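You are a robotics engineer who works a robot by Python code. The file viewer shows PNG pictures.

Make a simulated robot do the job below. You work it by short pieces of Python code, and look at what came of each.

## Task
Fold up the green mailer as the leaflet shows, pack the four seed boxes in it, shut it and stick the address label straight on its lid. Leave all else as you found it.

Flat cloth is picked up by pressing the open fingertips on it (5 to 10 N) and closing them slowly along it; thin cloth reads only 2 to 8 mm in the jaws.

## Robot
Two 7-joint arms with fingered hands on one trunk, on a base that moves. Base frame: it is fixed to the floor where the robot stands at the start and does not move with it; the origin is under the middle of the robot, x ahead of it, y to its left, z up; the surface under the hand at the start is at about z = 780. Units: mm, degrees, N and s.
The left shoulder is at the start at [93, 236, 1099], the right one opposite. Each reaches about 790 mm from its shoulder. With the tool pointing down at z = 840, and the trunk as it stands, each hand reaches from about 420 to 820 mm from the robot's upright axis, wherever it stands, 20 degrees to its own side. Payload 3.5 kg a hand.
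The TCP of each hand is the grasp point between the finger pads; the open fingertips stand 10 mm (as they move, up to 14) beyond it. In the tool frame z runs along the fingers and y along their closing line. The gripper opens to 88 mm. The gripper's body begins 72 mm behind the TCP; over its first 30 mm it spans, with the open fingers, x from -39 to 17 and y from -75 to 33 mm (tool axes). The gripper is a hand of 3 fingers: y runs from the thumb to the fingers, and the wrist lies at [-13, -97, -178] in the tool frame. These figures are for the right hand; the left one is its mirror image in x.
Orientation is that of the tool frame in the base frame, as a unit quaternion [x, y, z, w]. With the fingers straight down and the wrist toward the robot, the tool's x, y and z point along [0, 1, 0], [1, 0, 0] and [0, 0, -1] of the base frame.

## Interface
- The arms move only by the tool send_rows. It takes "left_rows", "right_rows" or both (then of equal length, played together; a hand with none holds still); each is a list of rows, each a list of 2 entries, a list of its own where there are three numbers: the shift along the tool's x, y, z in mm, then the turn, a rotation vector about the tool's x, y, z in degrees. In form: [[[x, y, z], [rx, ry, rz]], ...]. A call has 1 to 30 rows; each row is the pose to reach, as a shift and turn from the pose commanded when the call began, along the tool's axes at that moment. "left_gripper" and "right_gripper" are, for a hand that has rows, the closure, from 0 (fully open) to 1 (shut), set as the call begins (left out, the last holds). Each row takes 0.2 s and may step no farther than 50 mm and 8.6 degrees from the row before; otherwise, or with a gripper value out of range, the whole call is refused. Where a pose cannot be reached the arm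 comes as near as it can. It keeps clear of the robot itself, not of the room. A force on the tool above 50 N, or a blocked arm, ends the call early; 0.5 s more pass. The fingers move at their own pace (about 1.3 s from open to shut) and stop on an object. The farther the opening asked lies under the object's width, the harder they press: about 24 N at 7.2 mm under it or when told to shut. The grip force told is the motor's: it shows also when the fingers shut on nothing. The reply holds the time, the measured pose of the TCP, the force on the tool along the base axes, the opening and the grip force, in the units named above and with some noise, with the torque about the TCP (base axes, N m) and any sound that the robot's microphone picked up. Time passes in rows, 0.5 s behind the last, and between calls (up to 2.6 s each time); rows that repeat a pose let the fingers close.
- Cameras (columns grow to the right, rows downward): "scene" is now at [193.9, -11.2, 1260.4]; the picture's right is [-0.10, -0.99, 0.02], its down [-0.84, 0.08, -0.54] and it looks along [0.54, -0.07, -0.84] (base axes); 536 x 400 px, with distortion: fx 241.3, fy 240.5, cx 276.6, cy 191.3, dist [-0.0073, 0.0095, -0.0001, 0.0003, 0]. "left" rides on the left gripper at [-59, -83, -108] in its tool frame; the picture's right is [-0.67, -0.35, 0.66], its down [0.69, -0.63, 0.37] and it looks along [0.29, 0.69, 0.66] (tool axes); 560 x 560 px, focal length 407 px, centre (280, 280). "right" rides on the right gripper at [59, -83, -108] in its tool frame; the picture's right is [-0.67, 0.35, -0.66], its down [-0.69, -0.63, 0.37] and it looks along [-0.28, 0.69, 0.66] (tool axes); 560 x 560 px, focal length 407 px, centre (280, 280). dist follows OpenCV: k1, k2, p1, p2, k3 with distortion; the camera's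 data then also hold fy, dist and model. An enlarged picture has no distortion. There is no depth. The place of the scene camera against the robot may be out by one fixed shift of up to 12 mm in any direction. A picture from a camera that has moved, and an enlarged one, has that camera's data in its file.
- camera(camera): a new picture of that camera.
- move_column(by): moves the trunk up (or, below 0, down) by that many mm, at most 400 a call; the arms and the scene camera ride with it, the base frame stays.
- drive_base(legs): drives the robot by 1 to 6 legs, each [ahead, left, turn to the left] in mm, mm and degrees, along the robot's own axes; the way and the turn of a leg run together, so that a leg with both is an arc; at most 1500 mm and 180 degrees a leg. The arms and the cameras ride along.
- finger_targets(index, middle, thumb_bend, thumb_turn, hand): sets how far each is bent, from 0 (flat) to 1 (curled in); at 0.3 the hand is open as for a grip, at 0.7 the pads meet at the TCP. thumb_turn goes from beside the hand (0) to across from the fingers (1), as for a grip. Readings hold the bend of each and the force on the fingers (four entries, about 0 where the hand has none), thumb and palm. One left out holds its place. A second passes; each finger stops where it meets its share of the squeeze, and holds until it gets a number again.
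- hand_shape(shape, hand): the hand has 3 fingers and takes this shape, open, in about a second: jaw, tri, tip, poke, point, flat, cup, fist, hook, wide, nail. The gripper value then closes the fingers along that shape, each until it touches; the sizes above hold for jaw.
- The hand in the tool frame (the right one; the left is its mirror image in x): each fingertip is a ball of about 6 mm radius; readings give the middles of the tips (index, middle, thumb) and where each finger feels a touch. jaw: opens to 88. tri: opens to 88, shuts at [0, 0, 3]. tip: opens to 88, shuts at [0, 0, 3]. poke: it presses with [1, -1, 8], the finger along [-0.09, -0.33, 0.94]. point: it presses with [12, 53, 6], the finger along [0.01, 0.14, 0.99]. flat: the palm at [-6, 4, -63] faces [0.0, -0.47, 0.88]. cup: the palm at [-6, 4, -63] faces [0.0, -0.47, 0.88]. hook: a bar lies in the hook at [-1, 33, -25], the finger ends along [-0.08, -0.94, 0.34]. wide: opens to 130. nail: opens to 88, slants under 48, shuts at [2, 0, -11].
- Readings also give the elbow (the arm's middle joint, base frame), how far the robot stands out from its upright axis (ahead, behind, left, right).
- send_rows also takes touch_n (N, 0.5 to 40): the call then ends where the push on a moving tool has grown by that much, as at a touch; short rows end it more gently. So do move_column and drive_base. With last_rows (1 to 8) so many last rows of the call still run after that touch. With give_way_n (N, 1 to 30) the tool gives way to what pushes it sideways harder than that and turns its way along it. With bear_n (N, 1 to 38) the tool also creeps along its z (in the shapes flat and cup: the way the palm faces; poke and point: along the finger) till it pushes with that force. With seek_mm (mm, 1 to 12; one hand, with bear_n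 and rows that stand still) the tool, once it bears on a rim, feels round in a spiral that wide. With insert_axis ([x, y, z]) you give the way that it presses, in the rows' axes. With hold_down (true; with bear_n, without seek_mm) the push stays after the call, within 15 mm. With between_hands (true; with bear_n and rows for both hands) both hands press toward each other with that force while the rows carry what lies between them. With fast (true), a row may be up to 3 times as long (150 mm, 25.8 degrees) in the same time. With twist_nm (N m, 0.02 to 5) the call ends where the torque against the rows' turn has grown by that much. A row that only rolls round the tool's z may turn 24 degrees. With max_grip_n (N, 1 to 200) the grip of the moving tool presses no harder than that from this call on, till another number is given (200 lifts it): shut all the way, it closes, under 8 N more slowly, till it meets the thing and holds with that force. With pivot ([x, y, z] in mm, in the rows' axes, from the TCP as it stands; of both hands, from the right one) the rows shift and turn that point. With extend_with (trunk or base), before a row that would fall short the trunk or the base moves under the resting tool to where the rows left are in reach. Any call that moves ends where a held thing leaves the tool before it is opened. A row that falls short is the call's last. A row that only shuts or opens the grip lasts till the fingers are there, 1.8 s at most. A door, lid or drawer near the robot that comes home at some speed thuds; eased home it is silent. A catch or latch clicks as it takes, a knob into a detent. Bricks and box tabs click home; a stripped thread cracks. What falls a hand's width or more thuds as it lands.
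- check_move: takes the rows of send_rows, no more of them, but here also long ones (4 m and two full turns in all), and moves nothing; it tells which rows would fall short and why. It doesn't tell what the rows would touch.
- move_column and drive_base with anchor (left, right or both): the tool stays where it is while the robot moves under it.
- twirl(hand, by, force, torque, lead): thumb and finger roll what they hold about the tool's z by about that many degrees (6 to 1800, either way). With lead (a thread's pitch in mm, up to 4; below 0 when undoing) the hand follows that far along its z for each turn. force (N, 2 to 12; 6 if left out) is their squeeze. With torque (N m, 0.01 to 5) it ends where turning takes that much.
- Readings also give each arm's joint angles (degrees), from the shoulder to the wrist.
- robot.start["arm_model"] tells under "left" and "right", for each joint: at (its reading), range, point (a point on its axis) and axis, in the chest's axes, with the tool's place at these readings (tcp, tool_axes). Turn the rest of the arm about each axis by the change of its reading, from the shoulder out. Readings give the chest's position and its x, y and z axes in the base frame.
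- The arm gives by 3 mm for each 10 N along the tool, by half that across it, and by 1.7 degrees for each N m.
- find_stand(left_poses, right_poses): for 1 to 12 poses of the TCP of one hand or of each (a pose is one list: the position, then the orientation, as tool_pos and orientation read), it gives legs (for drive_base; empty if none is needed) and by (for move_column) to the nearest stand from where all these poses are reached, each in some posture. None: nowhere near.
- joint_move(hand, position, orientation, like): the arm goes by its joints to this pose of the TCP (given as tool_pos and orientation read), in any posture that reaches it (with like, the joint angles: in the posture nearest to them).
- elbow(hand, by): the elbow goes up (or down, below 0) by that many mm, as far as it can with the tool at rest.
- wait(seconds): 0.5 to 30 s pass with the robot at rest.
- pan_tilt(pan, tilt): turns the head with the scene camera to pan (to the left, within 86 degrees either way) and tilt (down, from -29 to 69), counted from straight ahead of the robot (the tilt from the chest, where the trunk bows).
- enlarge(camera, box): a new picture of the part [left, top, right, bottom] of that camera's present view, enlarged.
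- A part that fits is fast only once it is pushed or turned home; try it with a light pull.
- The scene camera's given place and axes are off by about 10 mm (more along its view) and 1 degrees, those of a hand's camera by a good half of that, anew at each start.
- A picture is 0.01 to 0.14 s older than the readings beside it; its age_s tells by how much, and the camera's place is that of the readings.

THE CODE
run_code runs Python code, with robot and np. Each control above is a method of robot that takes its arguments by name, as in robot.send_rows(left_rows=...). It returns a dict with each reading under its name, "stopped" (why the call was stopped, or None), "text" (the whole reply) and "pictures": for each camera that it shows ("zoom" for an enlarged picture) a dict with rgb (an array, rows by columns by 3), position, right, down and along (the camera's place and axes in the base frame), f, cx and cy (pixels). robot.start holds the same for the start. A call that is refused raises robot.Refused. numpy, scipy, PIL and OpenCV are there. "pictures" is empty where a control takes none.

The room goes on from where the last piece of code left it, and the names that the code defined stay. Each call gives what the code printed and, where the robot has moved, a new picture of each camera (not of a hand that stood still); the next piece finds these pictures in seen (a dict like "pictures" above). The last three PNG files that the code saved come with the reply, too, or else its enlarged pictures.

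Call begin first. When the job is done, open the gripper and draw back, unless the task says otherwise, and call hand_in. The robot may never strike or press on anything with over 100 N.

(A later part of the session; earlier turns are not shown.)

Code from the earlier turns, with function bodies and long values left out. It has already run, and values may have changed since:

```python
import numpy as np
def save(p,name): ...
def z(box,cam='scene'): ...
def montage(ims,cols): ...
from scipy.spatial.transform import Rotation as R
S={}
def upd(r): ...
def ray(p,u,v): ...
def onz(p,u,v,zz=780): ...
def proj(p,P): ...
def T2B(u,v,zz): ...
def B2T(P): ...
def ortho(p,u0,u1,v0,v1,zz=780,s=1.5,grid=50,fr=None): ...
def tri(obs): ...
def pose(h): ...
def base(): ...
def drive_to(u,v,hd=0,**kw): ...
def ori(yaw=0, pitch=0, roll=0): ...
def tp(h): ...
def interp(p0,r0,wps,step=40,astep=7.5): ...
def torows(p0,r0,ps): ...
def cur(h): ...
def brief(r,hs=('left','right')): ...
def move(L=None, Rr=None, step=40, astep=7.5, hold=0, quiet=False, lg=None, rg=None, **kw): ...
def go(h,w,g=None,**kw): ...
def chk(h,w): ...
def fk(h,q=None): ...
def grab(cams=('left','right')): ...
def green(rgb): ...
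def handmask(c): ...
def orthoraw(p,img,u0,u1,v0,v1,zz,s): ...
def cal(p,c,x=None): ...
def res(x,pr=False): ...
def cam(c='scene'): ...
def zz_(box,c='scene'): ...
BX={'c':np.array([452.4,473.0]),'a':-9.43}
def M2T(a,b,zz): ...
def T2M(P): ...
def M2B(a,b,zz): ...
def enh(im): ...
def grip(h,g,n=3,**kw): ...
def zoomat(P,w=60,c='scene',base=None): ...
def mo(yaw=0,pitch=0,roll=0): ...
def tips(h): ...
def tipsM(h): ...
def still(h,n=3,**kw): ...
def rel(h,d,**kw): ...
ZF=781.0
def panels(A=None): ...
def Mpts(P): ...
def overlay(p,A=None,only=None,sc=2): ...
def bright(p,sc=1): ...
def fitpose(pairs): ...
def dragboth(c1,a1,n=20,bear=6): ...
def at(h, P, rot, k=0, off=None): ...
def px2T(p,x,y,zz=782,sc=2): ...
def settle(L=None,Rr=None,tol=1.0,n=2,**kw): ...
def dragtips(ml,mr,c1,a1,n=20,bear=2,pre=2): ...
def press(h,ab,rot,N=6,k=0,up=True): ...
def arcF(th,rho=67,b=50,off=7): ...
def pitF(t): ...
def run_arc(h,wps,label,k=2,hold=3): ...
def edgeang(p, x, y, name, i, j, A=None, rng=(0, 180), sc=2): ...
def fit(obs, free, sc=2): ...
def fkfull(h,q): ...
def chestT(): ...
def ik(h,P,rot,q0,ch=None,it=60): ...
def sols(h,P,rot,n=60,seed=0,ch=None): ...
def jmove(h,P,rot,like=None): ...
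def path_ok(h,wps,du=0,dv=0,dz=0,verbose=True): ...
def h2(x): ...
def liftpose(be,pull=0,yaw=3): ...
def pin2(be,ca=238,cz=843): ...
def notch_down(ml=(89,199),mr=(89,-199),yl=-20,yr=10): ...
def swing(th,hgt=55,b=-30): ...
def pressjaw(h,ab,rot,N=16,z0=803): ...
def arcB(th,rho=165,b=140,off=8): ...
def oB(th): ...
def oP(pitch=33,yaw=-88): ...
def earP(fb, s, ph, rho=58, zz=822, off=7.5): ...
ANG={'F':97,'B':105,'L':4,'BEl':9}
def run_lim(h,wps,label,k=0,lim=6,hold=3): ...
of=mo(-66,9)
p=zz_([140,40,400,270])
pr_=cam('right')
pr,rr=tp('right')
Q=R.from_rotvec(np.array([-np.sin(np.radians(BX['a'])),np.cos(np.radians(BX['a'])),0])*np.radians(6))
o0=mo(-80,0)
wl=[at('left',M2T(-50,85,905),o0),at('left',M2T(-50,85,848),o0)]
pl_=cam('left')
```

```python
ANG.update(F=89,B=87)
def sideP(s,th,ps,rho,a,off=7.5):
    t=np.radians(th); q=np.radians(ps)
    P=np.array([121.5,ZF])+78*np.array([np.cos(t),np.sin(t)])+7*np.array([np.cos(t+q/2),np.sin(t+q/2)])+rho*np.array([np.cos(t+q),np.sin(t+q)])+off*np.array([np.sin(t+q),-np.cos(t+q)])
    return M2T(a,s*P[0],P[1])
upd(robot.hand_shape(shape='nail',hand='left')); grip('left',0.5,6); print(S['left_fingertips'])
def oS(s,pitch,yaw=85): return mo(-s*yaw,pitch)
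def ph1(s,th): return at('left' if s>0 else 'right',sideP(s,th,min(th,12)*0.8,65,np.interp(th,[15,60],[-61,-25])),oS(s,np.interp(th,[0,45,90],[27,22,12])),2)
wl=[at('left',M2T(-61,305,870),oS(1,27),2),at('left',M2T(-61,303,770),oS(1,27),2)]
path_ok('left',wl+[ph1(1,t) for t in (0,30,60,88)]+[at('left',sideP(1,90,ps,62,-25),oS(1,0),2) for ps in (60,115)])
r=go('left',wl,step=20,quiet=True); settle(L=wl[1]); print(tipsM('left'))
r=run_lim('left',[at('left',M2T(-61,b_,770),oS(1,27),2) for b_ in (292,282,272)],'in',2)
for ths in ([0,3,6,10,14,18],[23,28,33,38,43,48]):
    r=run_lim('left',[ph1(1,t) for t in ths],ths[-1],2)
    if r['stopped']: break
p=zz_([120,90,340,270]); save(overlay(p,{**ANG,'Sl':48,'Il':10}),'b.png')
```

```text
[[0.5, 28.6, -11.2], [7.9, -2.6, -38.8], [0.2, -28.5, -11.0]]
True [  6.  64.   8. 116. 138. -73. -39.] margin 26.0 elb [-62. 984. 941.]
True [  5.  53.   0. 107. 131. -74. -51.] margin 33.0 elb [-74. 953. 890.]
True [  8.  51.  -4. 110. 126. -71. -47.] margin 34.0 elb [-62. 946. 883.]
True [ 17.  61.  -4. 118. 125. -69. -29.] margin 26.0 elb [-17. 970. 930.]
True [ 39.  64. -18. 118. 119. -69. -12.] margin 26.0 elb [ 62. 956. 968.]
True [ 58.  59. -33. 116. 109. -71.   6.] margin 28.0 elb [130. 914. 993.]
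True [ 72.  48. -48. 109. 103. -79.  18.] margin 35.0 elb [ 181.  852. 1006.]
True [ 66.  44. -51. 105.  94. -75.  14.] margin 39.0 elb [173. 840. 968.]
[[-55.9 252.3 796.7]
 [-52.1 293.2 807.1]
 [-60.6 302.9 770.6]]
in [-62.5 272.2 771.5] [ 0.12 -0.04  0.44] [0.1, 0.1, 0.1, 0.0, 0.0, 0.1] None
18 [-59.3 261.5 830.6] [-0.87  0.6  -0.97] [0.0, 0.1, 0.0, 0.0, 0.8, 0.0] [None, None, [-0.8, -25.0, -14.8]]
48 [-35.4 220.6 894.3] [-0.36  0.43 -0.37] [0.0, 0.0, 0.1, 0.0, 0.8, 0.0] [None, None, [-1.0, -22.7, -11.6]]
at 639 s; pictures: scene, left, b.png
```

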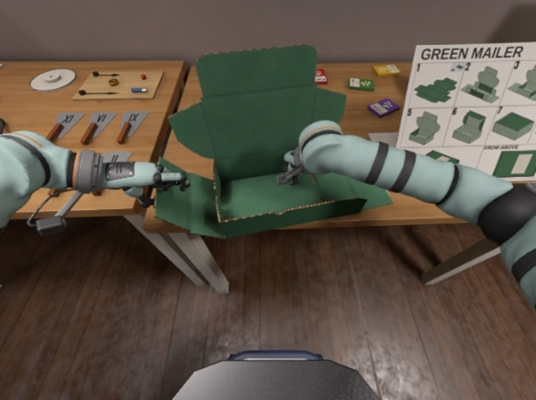

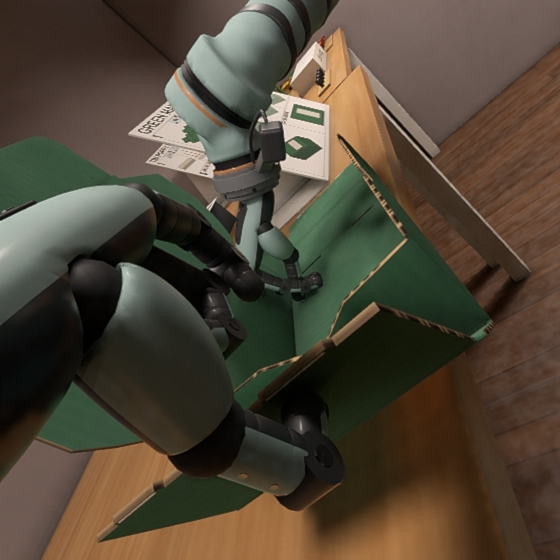

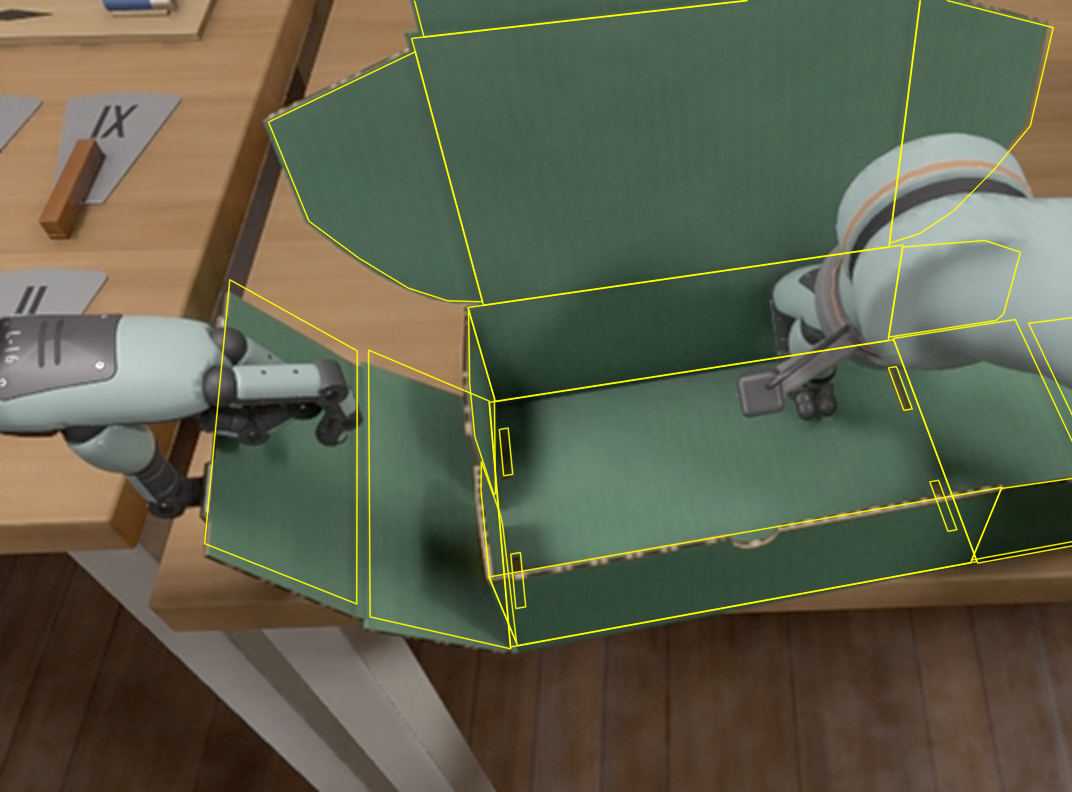

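```python
for ths in ([54,60,66,72],[77,82,86,89]):
    r=run_lim('left',[ph1(1,t) for t in ths],ths[-1],2)
    if r['stopped']: break
def ph2(s,ps,a=-22): return at('left' if s>0 else 'right',sideP(s,90,ps,np.interp(ps,[10,60],[65,60]),a),oS(s,np.interp(ps,[10,70,120],[12,0,-8])),2)
p=zz_([140,90,340,250]); save(overlay(p,{**ANG,'Sl':89,'Il':10}),'a.png')
if not r['stopped']:
  for pss in ([16,24,32,40],[48,56,64,72]):
    r=run_lim('left',[ph2(1,t) for t in pss],pss[-1],2)
    if r['stopped']: break
p=zz_([140,90,340,250]); save(overlay(p,{**ANG,'Sl':90,'Il':72}),'b.png')
```

```text
72 [-22.7 166.3 924.1] [-0.41  0.74 -0.08] [0.0, 0.0, 0.1, 0.1, 0.6, 0.0] [None, None, [-1.1, -22.9, -9.6]]
89 [-26.2 117.1 932.9] [ 0.38  0.63 -0.04] [0.0, 0.1, 0.1, 0.1, 0.6, 0.1] [None, None, [1.5, -24.0, -6.1]]
40 [-22.9  86.2 916.8] [0.51 1.68 1.12] [0.0, 0.0, 0.1, 0.0, 2.0, 0.0] [None, None, [2.2, -25.1, -3.9]]
72 [-21.1  62.5 892.3] [0.04 0.45 1.68] [0.0, 0.0, 0.1, 0.0, 1.6, 0.1] [None, None, [3.5, -24.6, -4.7]]
at 650 s; pictures: scene, left, a.png, b.png
```

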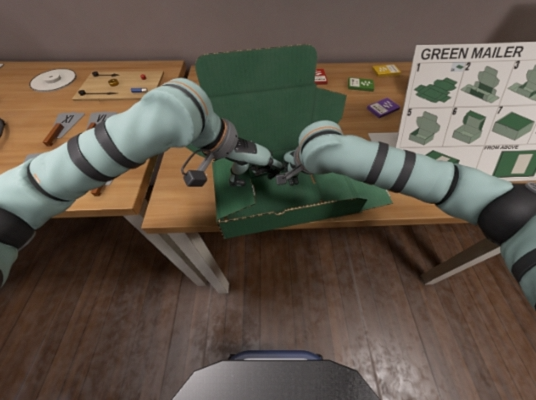

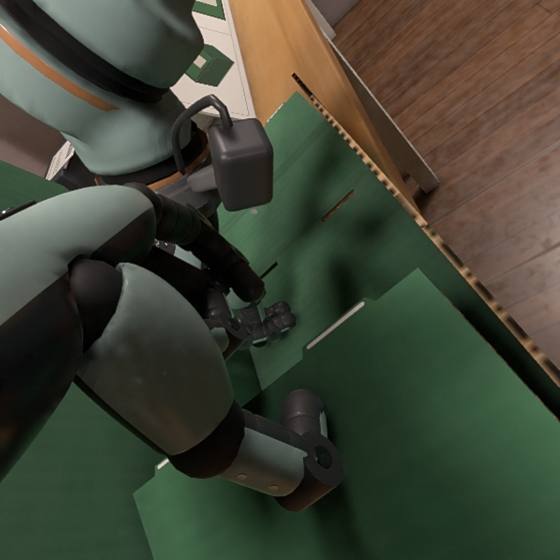

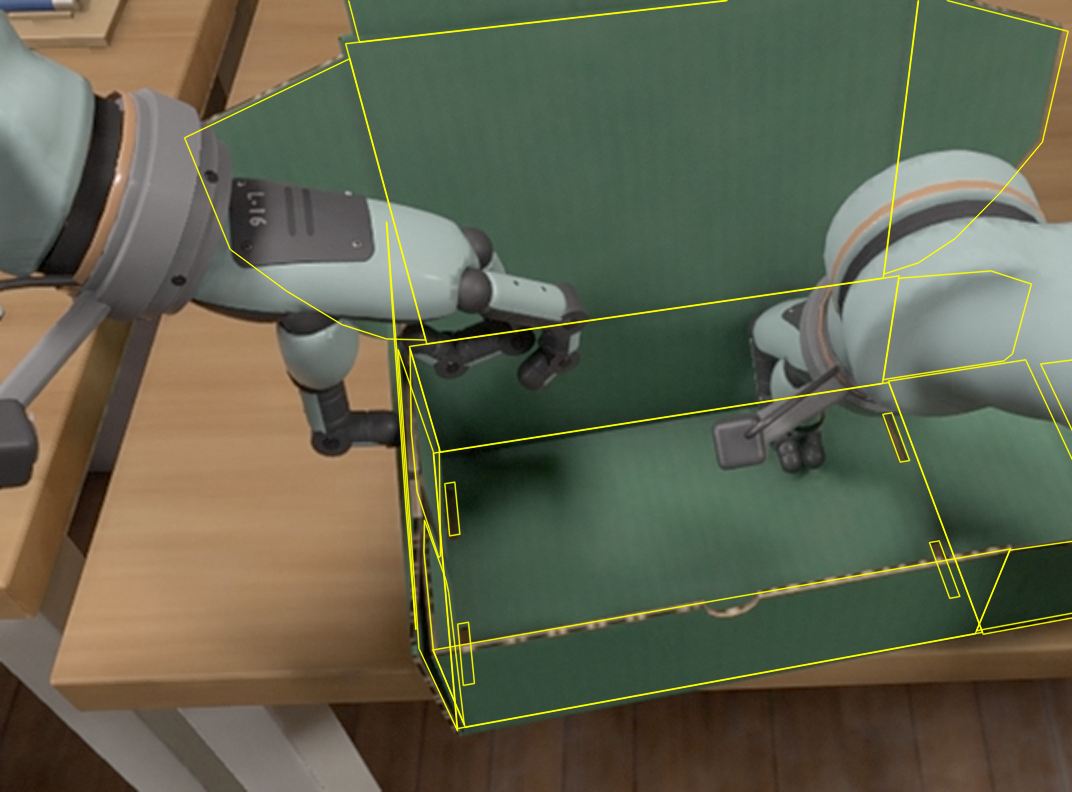

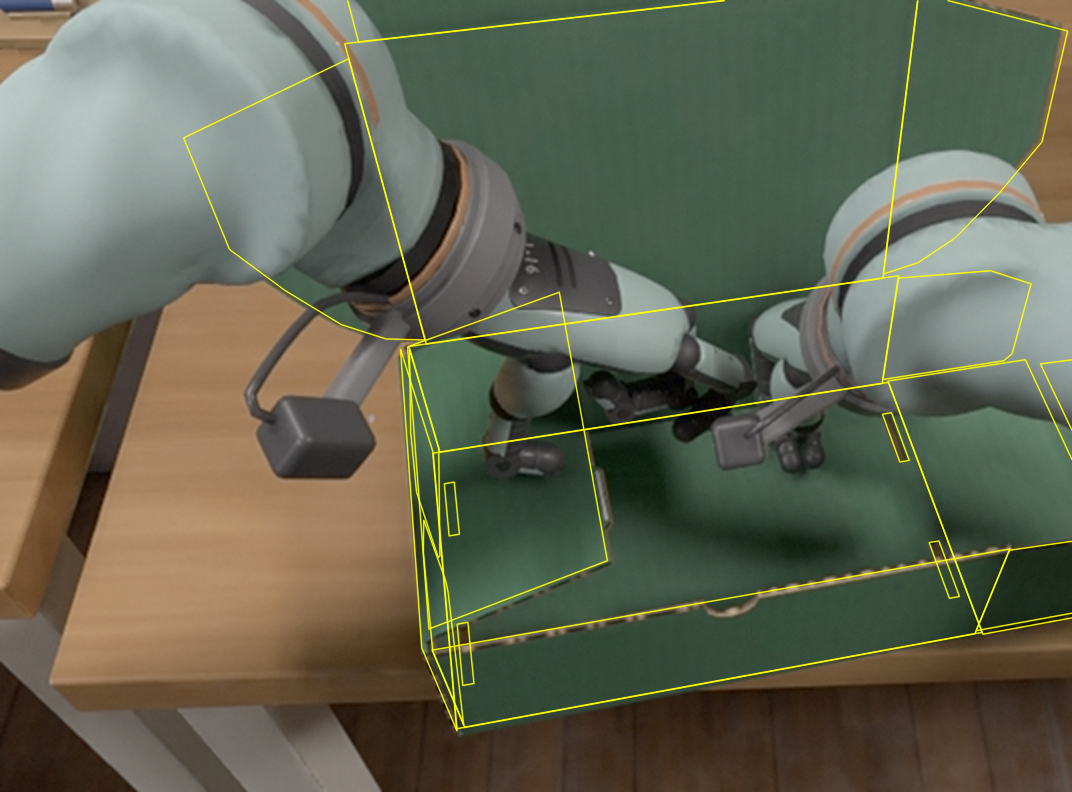

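```python
r=run_lim('left',[ph2(1,72,a_) for a_ in (-14,-6,2,8)],'shift',2)
for pss in ([80,88,96],[102,107,112]):
    r=run_lim('left',[ph2(1,t,8) for t in pss],pss[-1],2)
    if r['stopped']: break
p=zz_([140,90,340,250]); save(overlay(p,{**ANG,'Sl':90,'Il':112}),'a.png')
wl=[ph2(1,t,8) for t in (100,88,76)]+[at('left',sideP(1,th,ps,60,0),oS(1,0),2) for th,ps in((84,66),(76,58),(68,52),(60,45),(54,38))]
r=go('left',wl,quiet=True,hold=2); print(S['left_finger forces'],tipsM('left'))
r=rel('left',(0,0,45),quiet=True)
p=zz_([140,90,340,250]); save(overlay(p,{**ANG,'Sl':62,'Il':60}),'b.png')
```

```text
shift [  7.9  60.1 891.2] [-0.39 -0.02  0.98] [0.1, 0.0, 0.0, 0.0, 1.4, 0.1] [None, None, [3.4, -23.4, -4.9]]
96 [  6.7  57.7 866.2] [0.56 0.36 1.5 ] [0.0, 0.0, 0.1, 0.0, 1.3, 0.0] [None, None, [2.0, -26.0, -3.8]]
112 [ 10.7  57.6 845.3] [ 0.35 -0.21  1.27] [0.0, 0.1, 0.0, 0.0, 1.2, 0.0] [None, None, [2.1, -31.6, -5.4]]
[0.2, 0.6, 0.0, 0.0, 0.1, 0.0] [[  7.9 116.3 909.8]
 [ 12.6 148.1 937.3]
 [  1.8 172.3 909.7]]
at 659 s; pictures: scene, left, a.png, b.png
```

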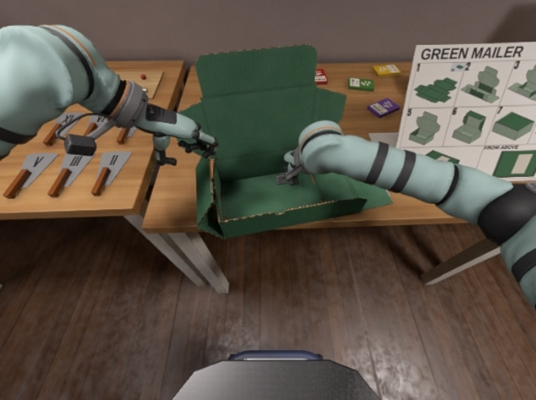

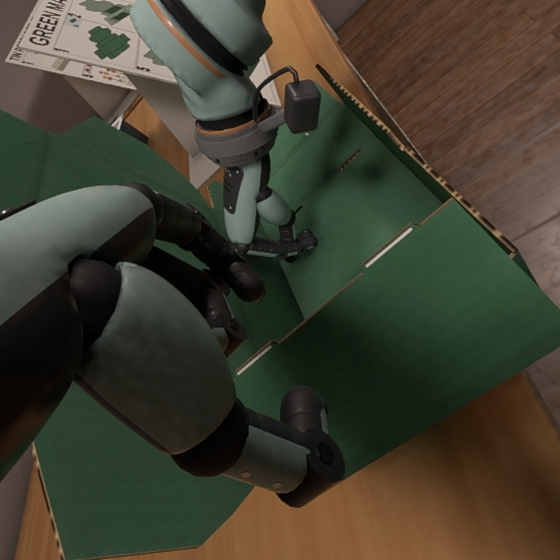

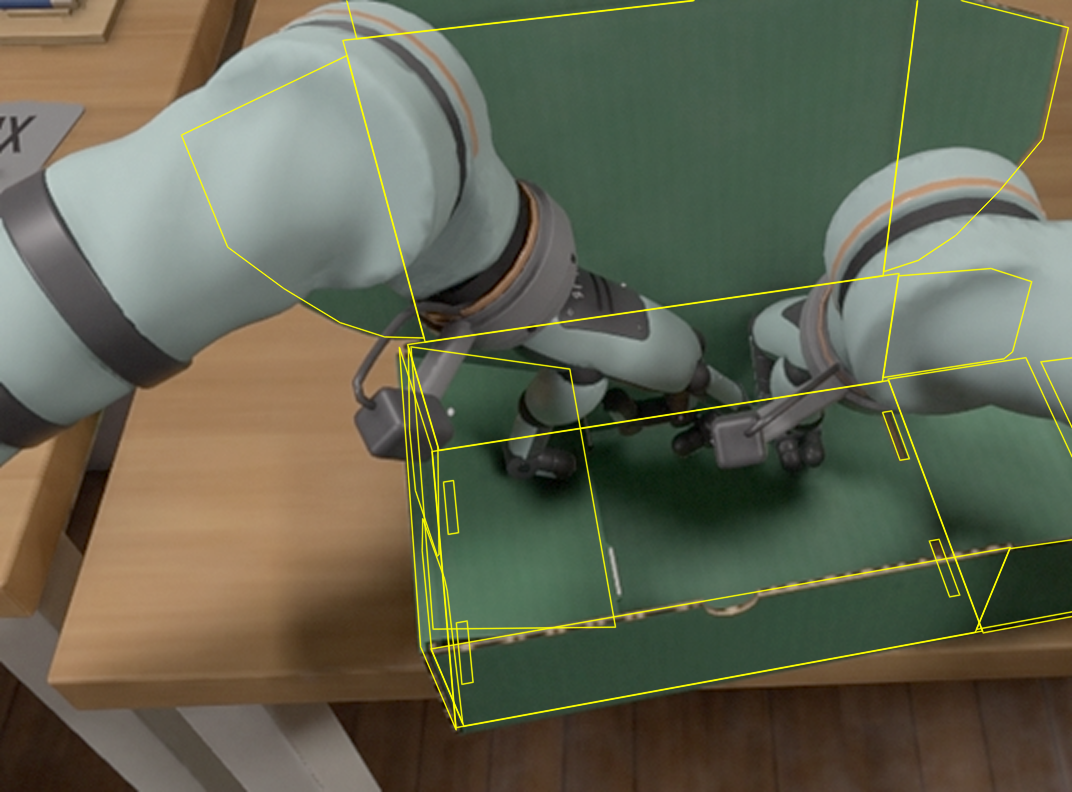

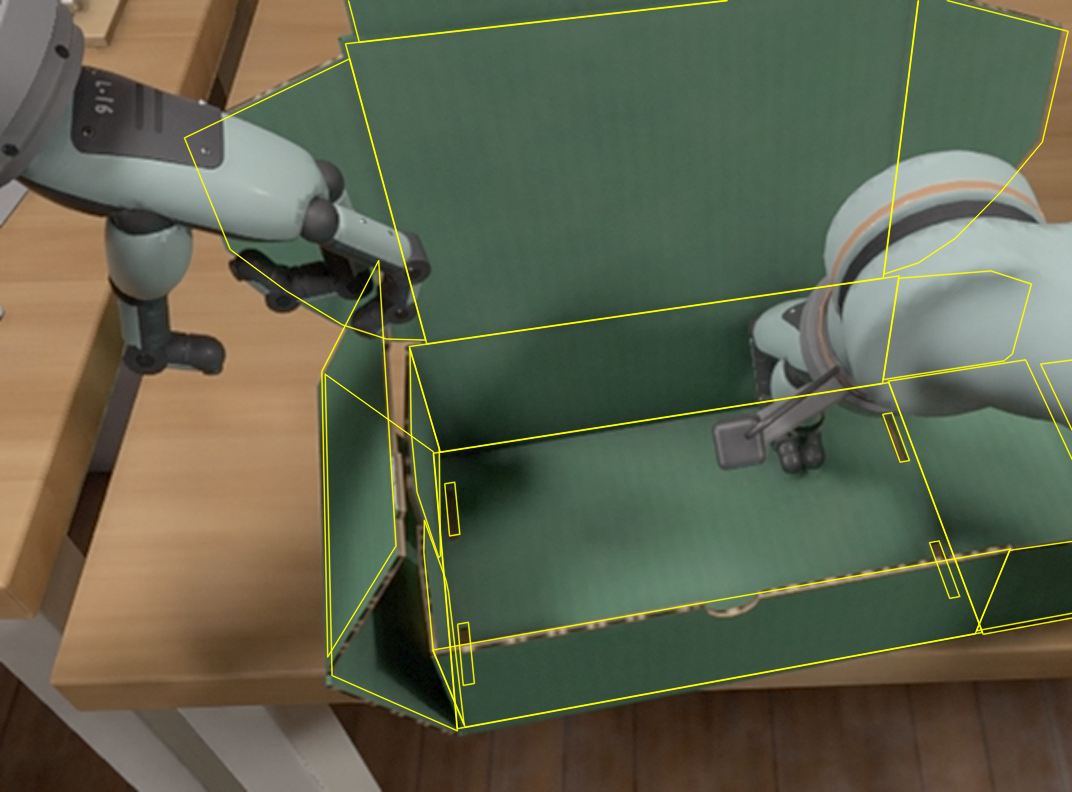

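```python
r=rel('left',(0,25,10),quiet=True)
upd(robot.hand_shape(shape='jaw',hand='left')); grip('left',0.29,8,max_grip_n=10); print(S['left_finger_gap'],S['left_fingertips'])
def fing(h): t=np.array(S[h+'_fingertips']); return (t[0]+t[1])/2
def ph3(s,th,ps,rho,pitch,a=5,off=7.5):
    h='left' if s>0 else 'right'
    return at(h,sideP(s,th,ps,rho,a,off),oS(s,pitch,90),off=fing(h))
wl=[ph3(1,61,63,58,18,off=35),ph3(1,61,63,58,18,off=16)]
path_ok('left',wl+[ph3(1,90,100,58,14)])
r=go('left',wl,step=20,quiet=True); settle(L=wl[1]); print(tipsM('left'))
for seq in ([(61,63),(66,65),(72,67),(78,70)],[(84,73),(89,77),(90,83),(90,90)],[(90,96),(90,102)]):
    r=run_lim('left',[ph3(1,th,ps,58,np.interp(ps,[83,102],[18,14])) for th,ps in seq],seq[-1],slice(0,3))
    if r['stopped']: break
p=zz_([140,90,340,250]); save(overlay(p,{**ANG,'Sl':90,'Il':102}),'b.png')
```

```text
63.8 [[-4.3, 37.9, 4.0], [9.0, 37.6, 3.3], [-0.1, -38.1, 3.5]]
True [ 41.  65. -16. 108. 131. -78. -22.] margin 33.0 elb [ 67. 954. 975.]
True [ 42.  62. -18. 108. 128. -77. -21.] margin 36.0 elb [ 74. 946. 966.]
True [ 50.  51. -32. 105. 111. -72. -14.] margin 39.0 elb [117. 895. 941.]
[[ -2.4 139.8 914. ]
 [ 10.9 140.3 914.6]
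 [  2.1 212.3 891.2]]
(78, 70) [[ -2.2  88.6 900.9]
 [ 11.6  88.7 901.1]
 [  2.2 160.7 877.7]] [-0.26 -0.14 -0.14] [0.4, 0.1, 0.1, 0.0, 0.1, 0.1] [[-8.1, 41.3, 10.8], None, None]
(90, 90) [[ -2.5  61.  871.7]
 [ 12.   60.2 872.7]
 [  2.7 132.9 850.1]] [0.14 0.08 1.09] [0.1, 0.8, 0.0, 0.0, 0.0, 0.0] [None, [8.3, 38.3, 10.4], None]
(90, 102) [[ -1.3  57.5 858.8]
 [ 12.9  57.5 859.2]
 [  3.3 130.3 840.4]] [0.26 0.1  1.17] [0.1, 1.2, 0.0, 0.0, 0.1, 0.1] [None, [9.3, 38.4, 10.6], None]
at 673 s; pictures: scene, left, b.png
```

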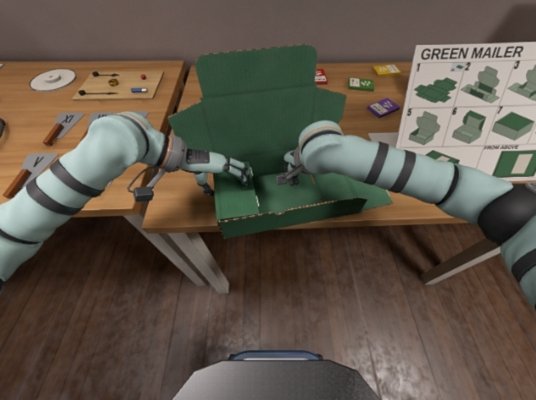

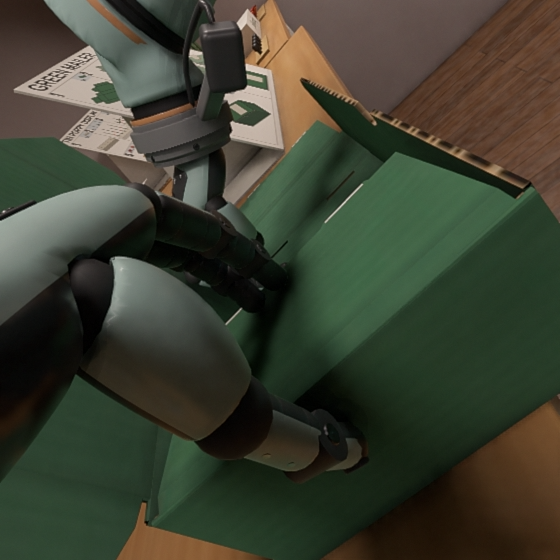

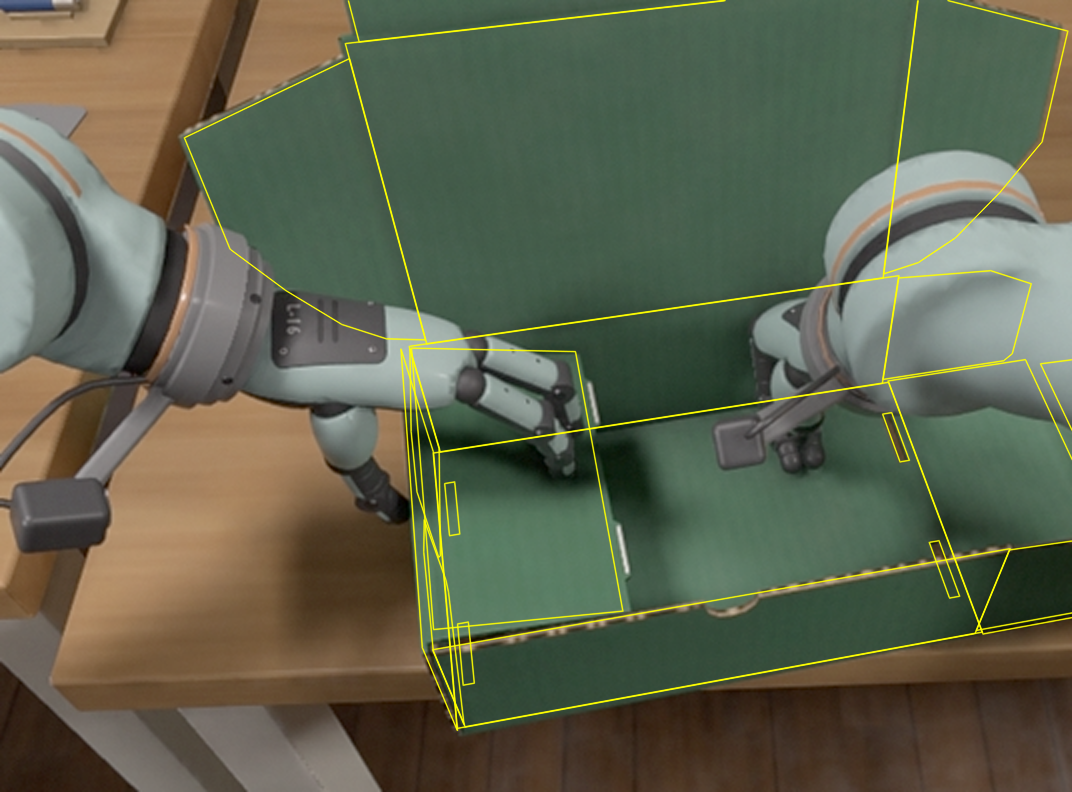

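```python
def pinch_step(s,ps,rho,pitch,bt=129.0,a=5,N=10,th=90):
    h='left' if s>0 else 'right'
    F=sideP(s,th,ps,rho,a); bf=abs(T2M(F)[1]); D=(bt-bf)/np.cos(np.radians(pitch)); g=float(np.clip(1-(D-12)/89,0,1))
    rot=oS(s,pitch,90); w=at(h,F,rot,off=(0,D/2,3.3))
    r=go(h,w,quiet=True,step=5,touch_n=8,hold=1)
    r2=grip(h,g,3,max_grip_n=N)
    print(ps,'g',round(g,2),'gap',S[h+'_finger_gap'],tipsM(h)[:,1:].tolist(),B2T(S[h+'_mean force']).round(1),S[h+'_finger forces'])
    for x in (r,r2):
        for kk in x:
            if kk not in robot.start and not any(w_ in kk for w_ in('mean force','touch','allow a turn','still pressing')): print('   ',kk,x[kk])
    return r
for ps,rho,pit in ((113,56,12),(124,54,9),(135,51,6),(146,48,3),(156,46,0),(165,44,0)):
    r=pinch_step(1,ps,rho,pit)
    if r['stopped']: break
p=zz_([170,120,300,250]); save(overlay(p,{**ANG,'Sl':90,'Il':165}),'b.png')
save(bright(zz_([0,0,200,200],'right'),2),'a.png')
```

```text
113 g 0.36 gap 50.8 [[64.7, 846.0], [62.6, 847.1], [126.0, 833.7]] [-0.3  0.6  0.6] [0.9, 0.2, 0.1, 0.1, 0.8, 0.0]
left p [329.8 563.2 840.8] z [ 0.03 -0.17 -0.99] y [ 0.17 -0.97  0.17] F [-0.   0.3  0.9] gap 56.4 ff [0.1, 1.0, 0.0, 0.0, 0.0, 0.0] elb [123. 886. 937.]
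STOPPED stopped in row 3 (left hand): the held thing left the tool; the commanded pose is now the measured one
   left_touch : [None, [10.2, 34.3, 9.1], None]
   right_still pressing with : 16
   right_touch : [[1.9, -7.9, 3.0], [-7.1, -9.3, 2.9], None]
   left joints allow a turn about the tool's z of : [230.0, -110.0]
   stopped in row 3 (left hand) : the held thing left the tool; the commanded pose is now the measured one
124 g 0.42 gap 49.3 [[67.4, 842.4], [66.7, 842.1], [126.7, 833.0]] [-0.   0.6  1. ] [0.9, 0.6, 0.0, 0.0, 2.3, 0.0]
    stopped in row 3 (left hand) the held thing left the tool; the commanded pose is now the measured one
at 678 s; pictures: scene, left, b.png, a.png
```

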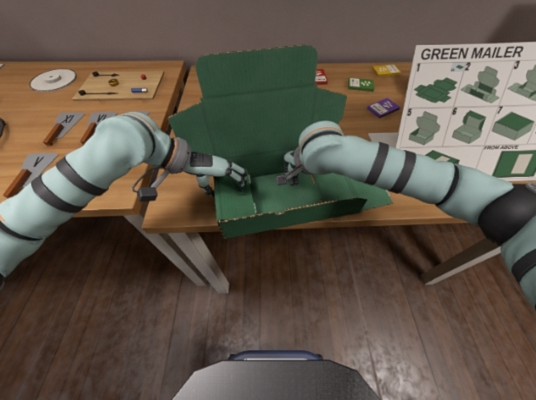

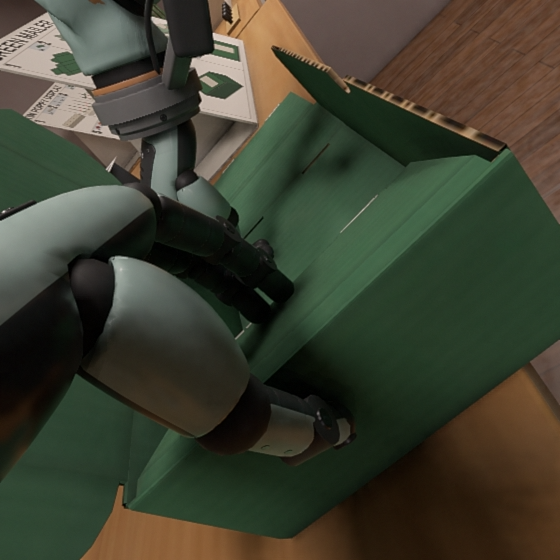

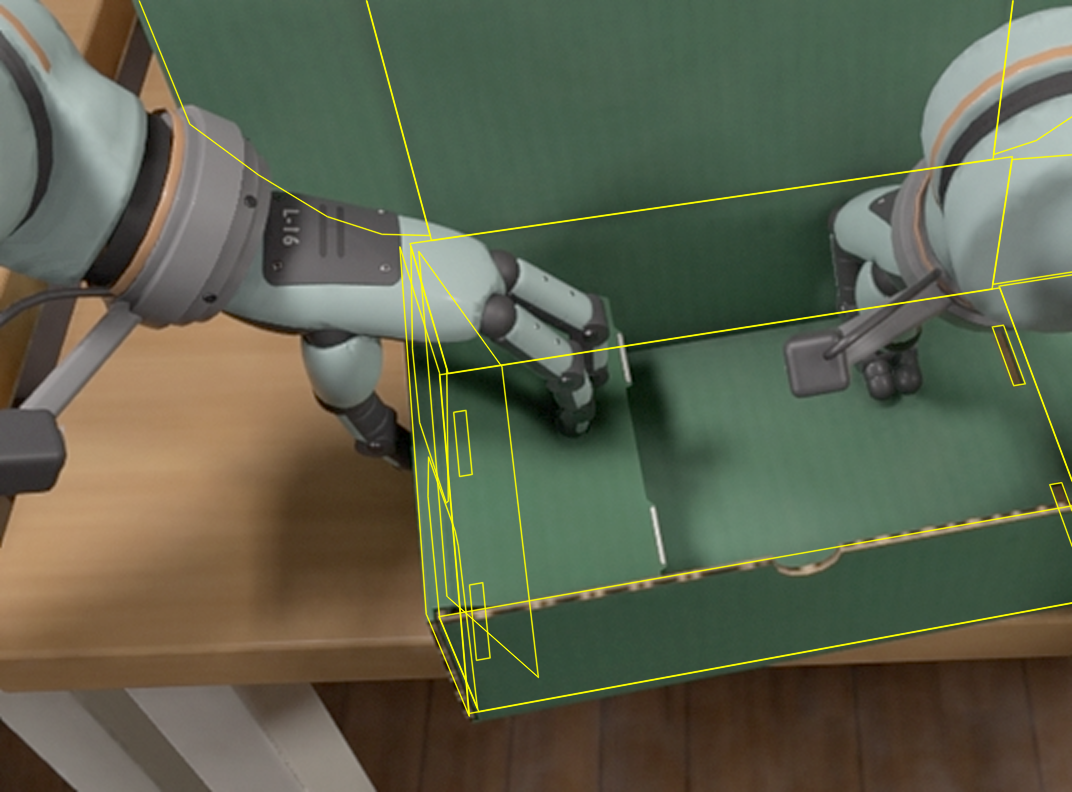

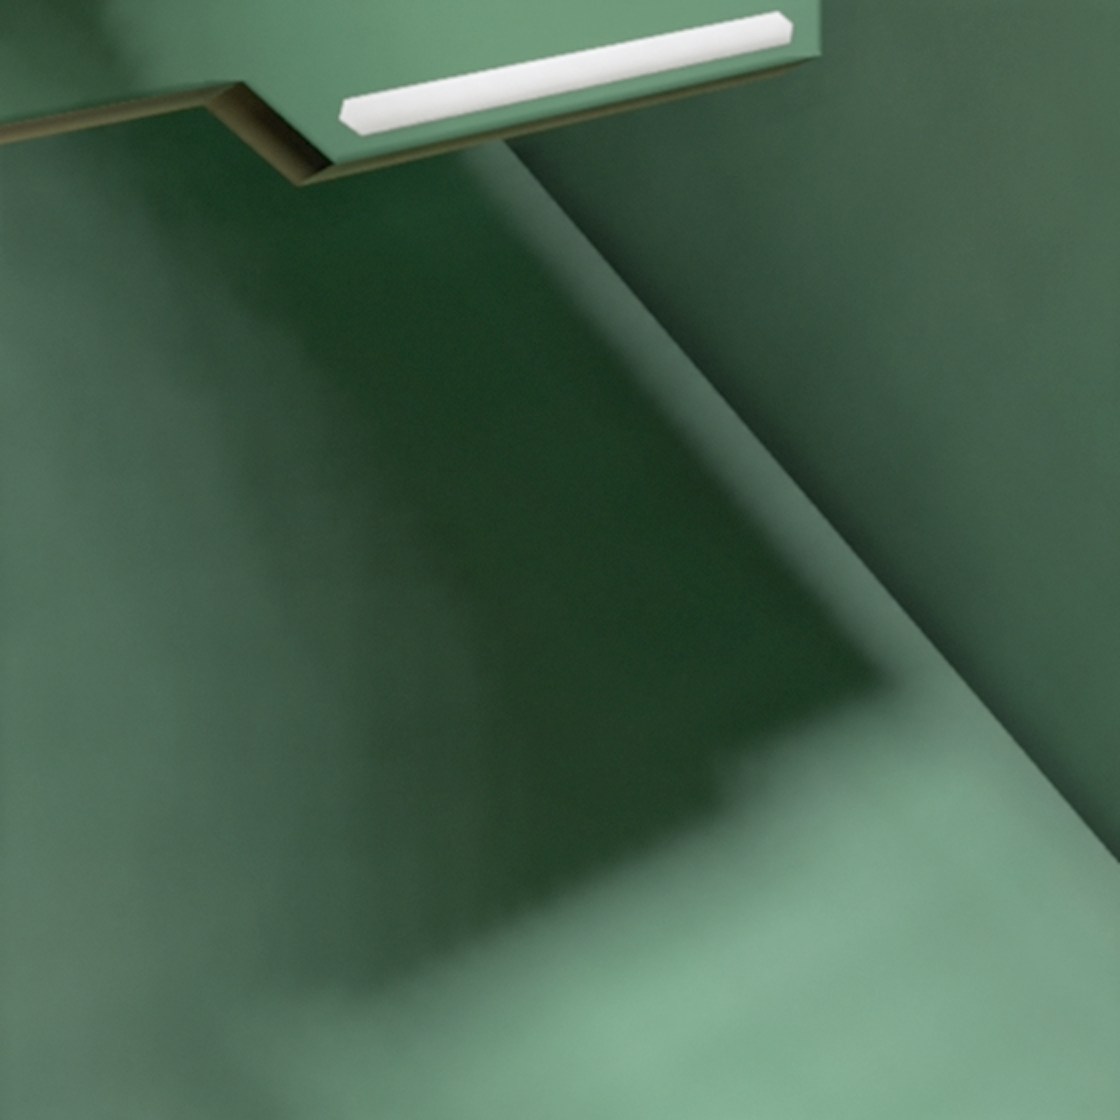

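```python
def go_retry(h,w,**kw):
    for i in range(3):
        r=go(h,w,**kw)
        if not (r['stopped'] and 'held thing' in r['stopped']): break
        if isinstance(w,list): w=w[-1]
    return r
def extras(x):
    for kk in x:
        if kk not in robot.start and not any(w_ in kk for w_ in('mean force','_touch','allow a turn','still pressing')): print('   ',kk,x[kk])
def pinch_step(s,ps,rho,pitch,bt=129.0,a=5,N=10,th=90):
    h='left' if s>0 else 'right'
    F=sideP(s,th,ps,rho,a); bf=abs(T2M(F)[1]); D=(bt-bf)/np.cos(np.radians(pitch)); g=float(np.clip(1-(D-12)/86,0,1))
    rot=oS(s,pitch,90); w=at(h,F,rot,off=(0,D/2,3.3))
    r=go_retry(h,w,quiet=True,step=5,touch_n=8,hold=1)
    r2=grip(h,g,3,max_grip_n=N)
    print(ps,'g',round(g,2),'gap',S[h+'_finger_gap'],tipsM(h)[:,1:].tolist(),B2T(S[h+'_mean force']).round(1),S[h+'_finger forces'])
    extras(r); extras(r2)
    return r
for ps,rho,pit in ((126,54,9),(137,51,6),(147,48,3),(156,46,0),(165,44,0)):
    r=pinch_step(1,ps,rho,pit)
    if r['stopped']: break
p=zz_([170,120,300,250]); save(overlay(p,{**ANG,'Sl':90,'Il':165}),'b.png')
pr_=zz_([0,0,200,200],'right'); save(overlay(pr_,{**ANG,'Sl':90,'Il':165}),'a.png')
```

```text
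126 g 0.41 gap 53.3 [[66.5, 836.1], [65.6, 835.3], [129.6, 826.4]] [ 0.6 -0.1  1.8] [0.7, 1.1, 0.0, 0.0, 0.0, 0.0]
137 g 0.5 gap 40.8 [[75.6, 828.7], [75.6, 829.0], [128.4, 823.5]] [-0.2 -0.5  1.1] [1.1, 0.9, 0.0, 0.1, 1.7, 0.0]
left p [326.8 569.8 828.4] z [ 0.01 -0.05 -1.  ] y [ 0.17 -0.98  0.06] F [-0.3 -1.6  2.1] gap 43.5 ff [0.8, 1.0, 0.1, 0.0, 0.0, 0.1] elb [131. 886. 948.]
STOPPED stopped in row 2 (left hand): the held thing left the tool; the commanded pose is now the measured one
   left_touch : [[-4.5, 23.7, 6.5], [9.3, 25.2, 7.2], None]
   right_still pressing with : 16
   right_touch : [[1.7, -7.6, 2.4], [-9.4, 34.4, -67.3], None]
   left joints allow a turn about the tool's z of : [230.0, -110.0]
   stopped in row 2 (left hand) : the held thing left the tool; the commanded pose is now the measured one
147 g 0.6 gap 32.9 [[83.3, 826.0], [82.6, 825.1], [127.5, 822.8]] [ 0.  -0.7  1. ] [1.2, 0.8, 0.0, 0.0, 2.0, 0.1]
left p [327.3 574.1 823.8] z [-0.  0. -1.] y [ 0.17 -0.99 -0.  ] F [ 0.3 -1.2  1.2] gap 36.6 ff [1.1, 0.6, 0.0, 0.0, 0.1, 0.1] elb [133. 882. 954.]
STOPPED stopped in row 2 (left hand): the held thing left the tool; the commanded pose is now the measured one
   left_touch : [[-4.9, 19.8, 5.9], [9.7, 21.1, 5.6], None]
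   right_still pressing with : 16
   right_touch : [[1.5, -7.9, 2.8], [-8.4, 33.3, -66.6], None]
   left joints allow a turn about the tool's z of : [100.0, -110.0]
   stopped in row 2 (left hand) : the held thing left the tool; the commanded pose is now the measured one
156 g 0.68 gap 27.0 [[90.5, 823.3], [90.6, 823.8], [127.6, 824.4]] [-0.  -1.   0.2] [1.3, 0.6, 0.0, 0.0, 1.9, 0.0]
left p [327.1 577.4 825. ] z [ 0.   -0.01 -1.  ] y [ 0.17 -0.99  0.01] F [ 0.4 -2.1  1. ] gap 28.5 ff [1.0, 1.1, 0.0, 0.1, 0.0, 0.0] elb [132. 887. 956.]
STOPPED stopped in row 2 (left hand): the held thing left the tool; the commanded pose is now the measured one
   left_touch : [[-4.8, 16.9, 6.1], [9.8, 16.4, 5.1], None]
   right_still pressing with : 16
   right_touch : [[1.6, -8.5, 3.2], [-8.6, 34.2, -67.4], None]
   left joints allow a turn about the tool's z of : [230.0, -110.0]
   stopped in row 2 (left hand) : the held thing left the tool; the commanded pose is now the measured one
165 g 0.75 gap 21.3 [[96.3, 820.0], [95.1, 820.2], [127.4, 821.9]] [ 0.1 -0.6  0.8] [3.2, 1.3, 0.0, 0.0, 4.7, 0.1]
at 693 s; pictures: scene, left, b.png, a.png
```

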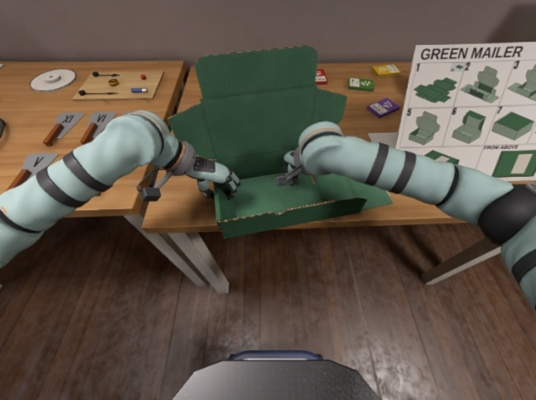

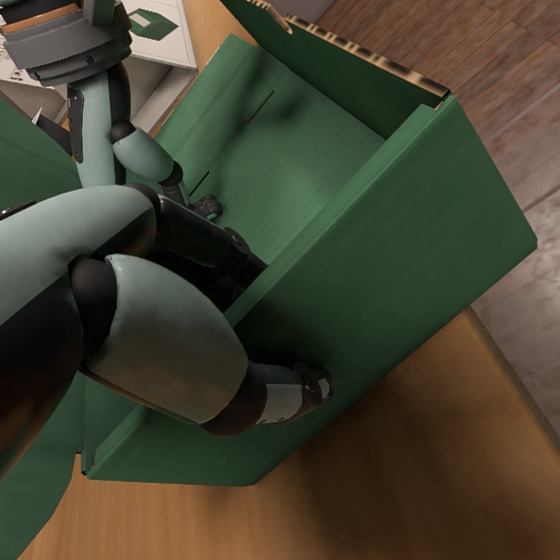

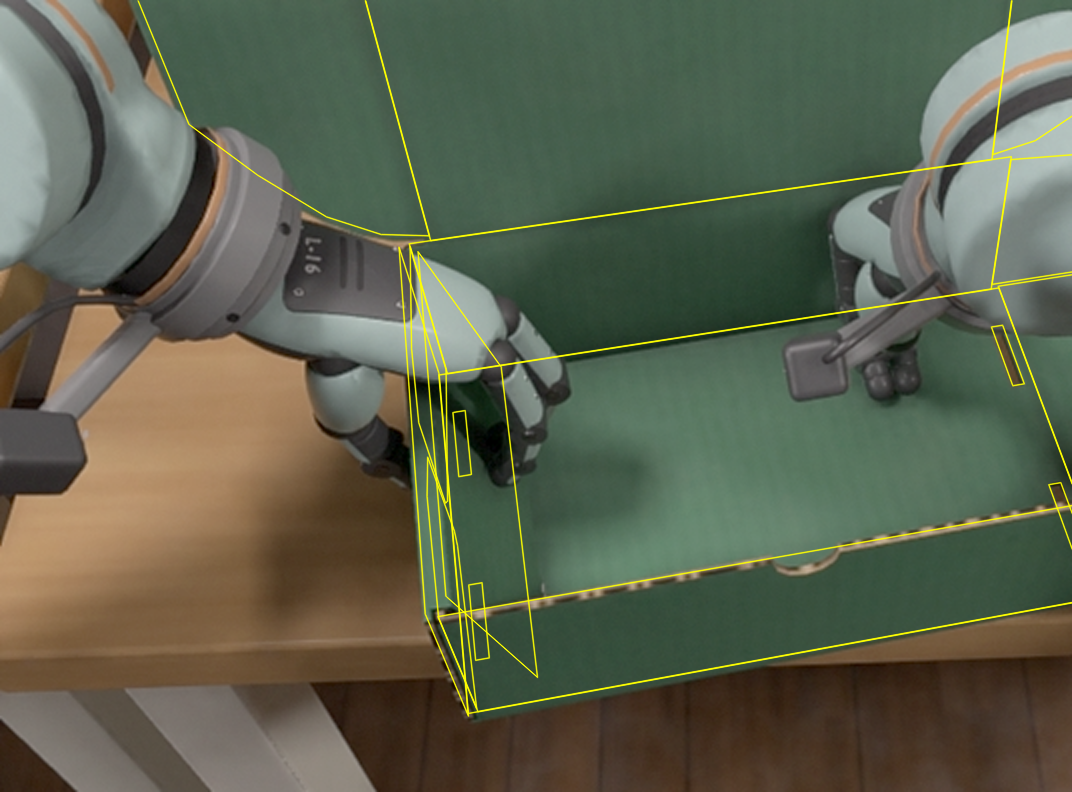

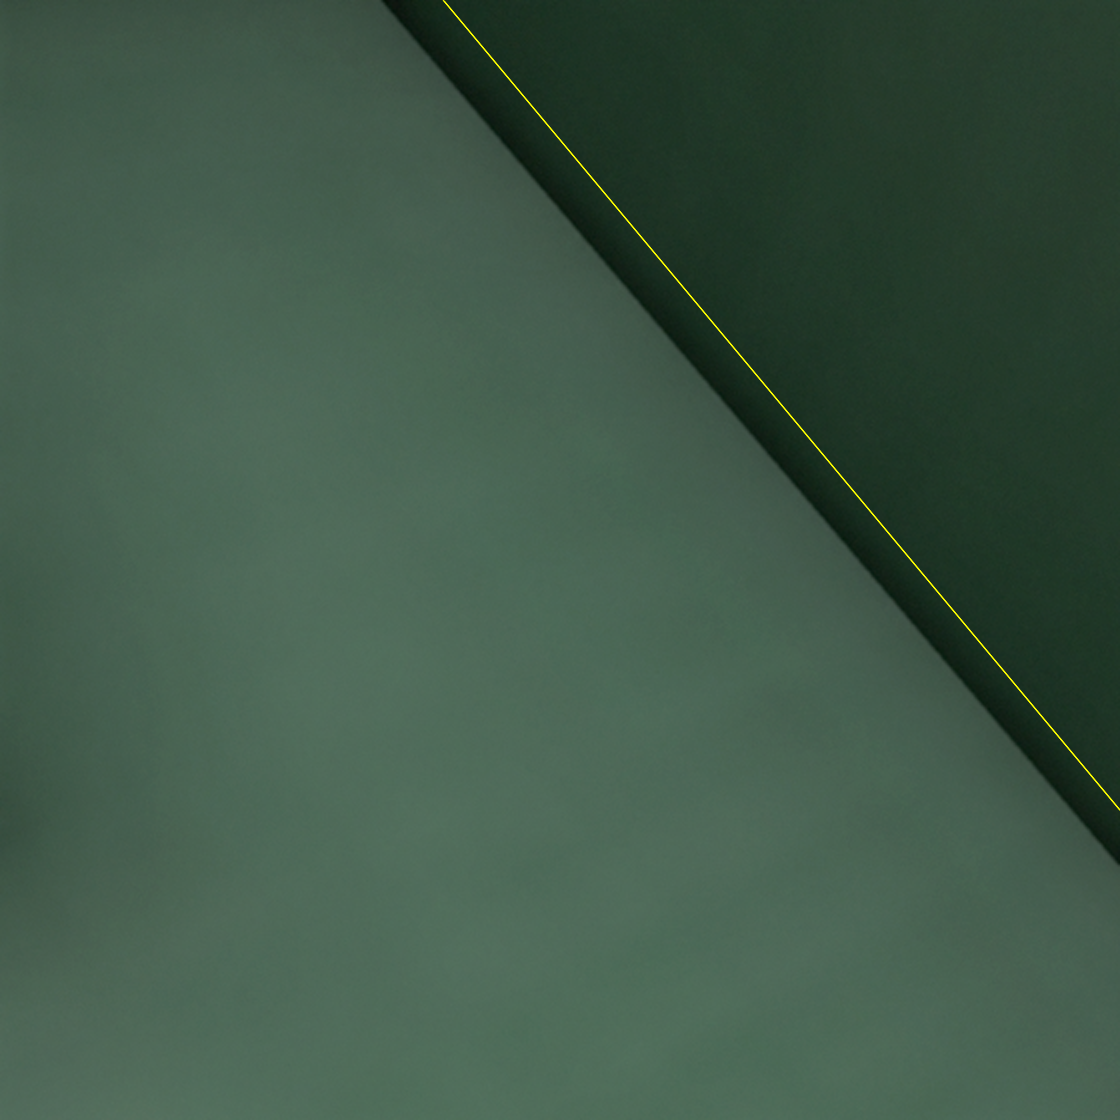

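```python
r=pinch_step(1,171,44,0,bt=128,N=14)
w=(M2T(5,116.5,819),oS(1,0,90)); r=go_retry('left',w,quiet=True,step=3,touch_n=8,hold=1); extras(r)
r=grip('left',1.0,6,max_grip_n=20); extras(r); print(S['left_finger_gap'],tipsM('left'),S['left_finger forces'],S['left_mean force'])
p=zz_([170,120,300,250]); save(overlay(p,{**ANG,'Sl':90,'Il':180}),'b.png')
```

```text
left p [326.3 578.6 821.3] z [ 0.   -0.01 -1.  ] y [ 0.17 -0.99  0.01] F [-1.1 -2.8  1. ] gap 23.3 ff [1.2, 1.6, 0.1, 0.0, 0.0, 0.1] elb [131. 888. 957.]
STOPPED stopped in row 2 (left hand): the held thing left the tool; the commanded pose is now the measured one
   left_touch : [[-4.9, 13.0, 5.0], [10.5, 12.8, 4.6], None]
   right_still pressing with : 16
   right_touch : [[1.5, -8.4, 3.4], [-8.8, 34.6, -67.6], None]
   left joints allow a turn about the tool's z of : [230.0, -110.0]
   stopped in row 2 (left hand) : the held thing left the tool; the commanded pose is now the measured one
171 g 0.82 gap 20.0 [[98.1, 817.9], [96.5, 818.2], [126.4, 818.9]] [ 0.1 -4.2  2.1] [7.5, 5.9, 0.1, 0.0, 9.6, 0.0]
18.8 [[4.000e-01 9.900e+01 8.168e+02]
 [1.450e+01 9.800e+01 8.166e+02]
 [6.200e+00 1.276e+02 8.198e+02]] [13.4, 9.0, 0.0, 0.0, 15.9, 0.0] [-0.3, -6.19, 5.58]
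at 698 s; pictures: scene, b.png
```

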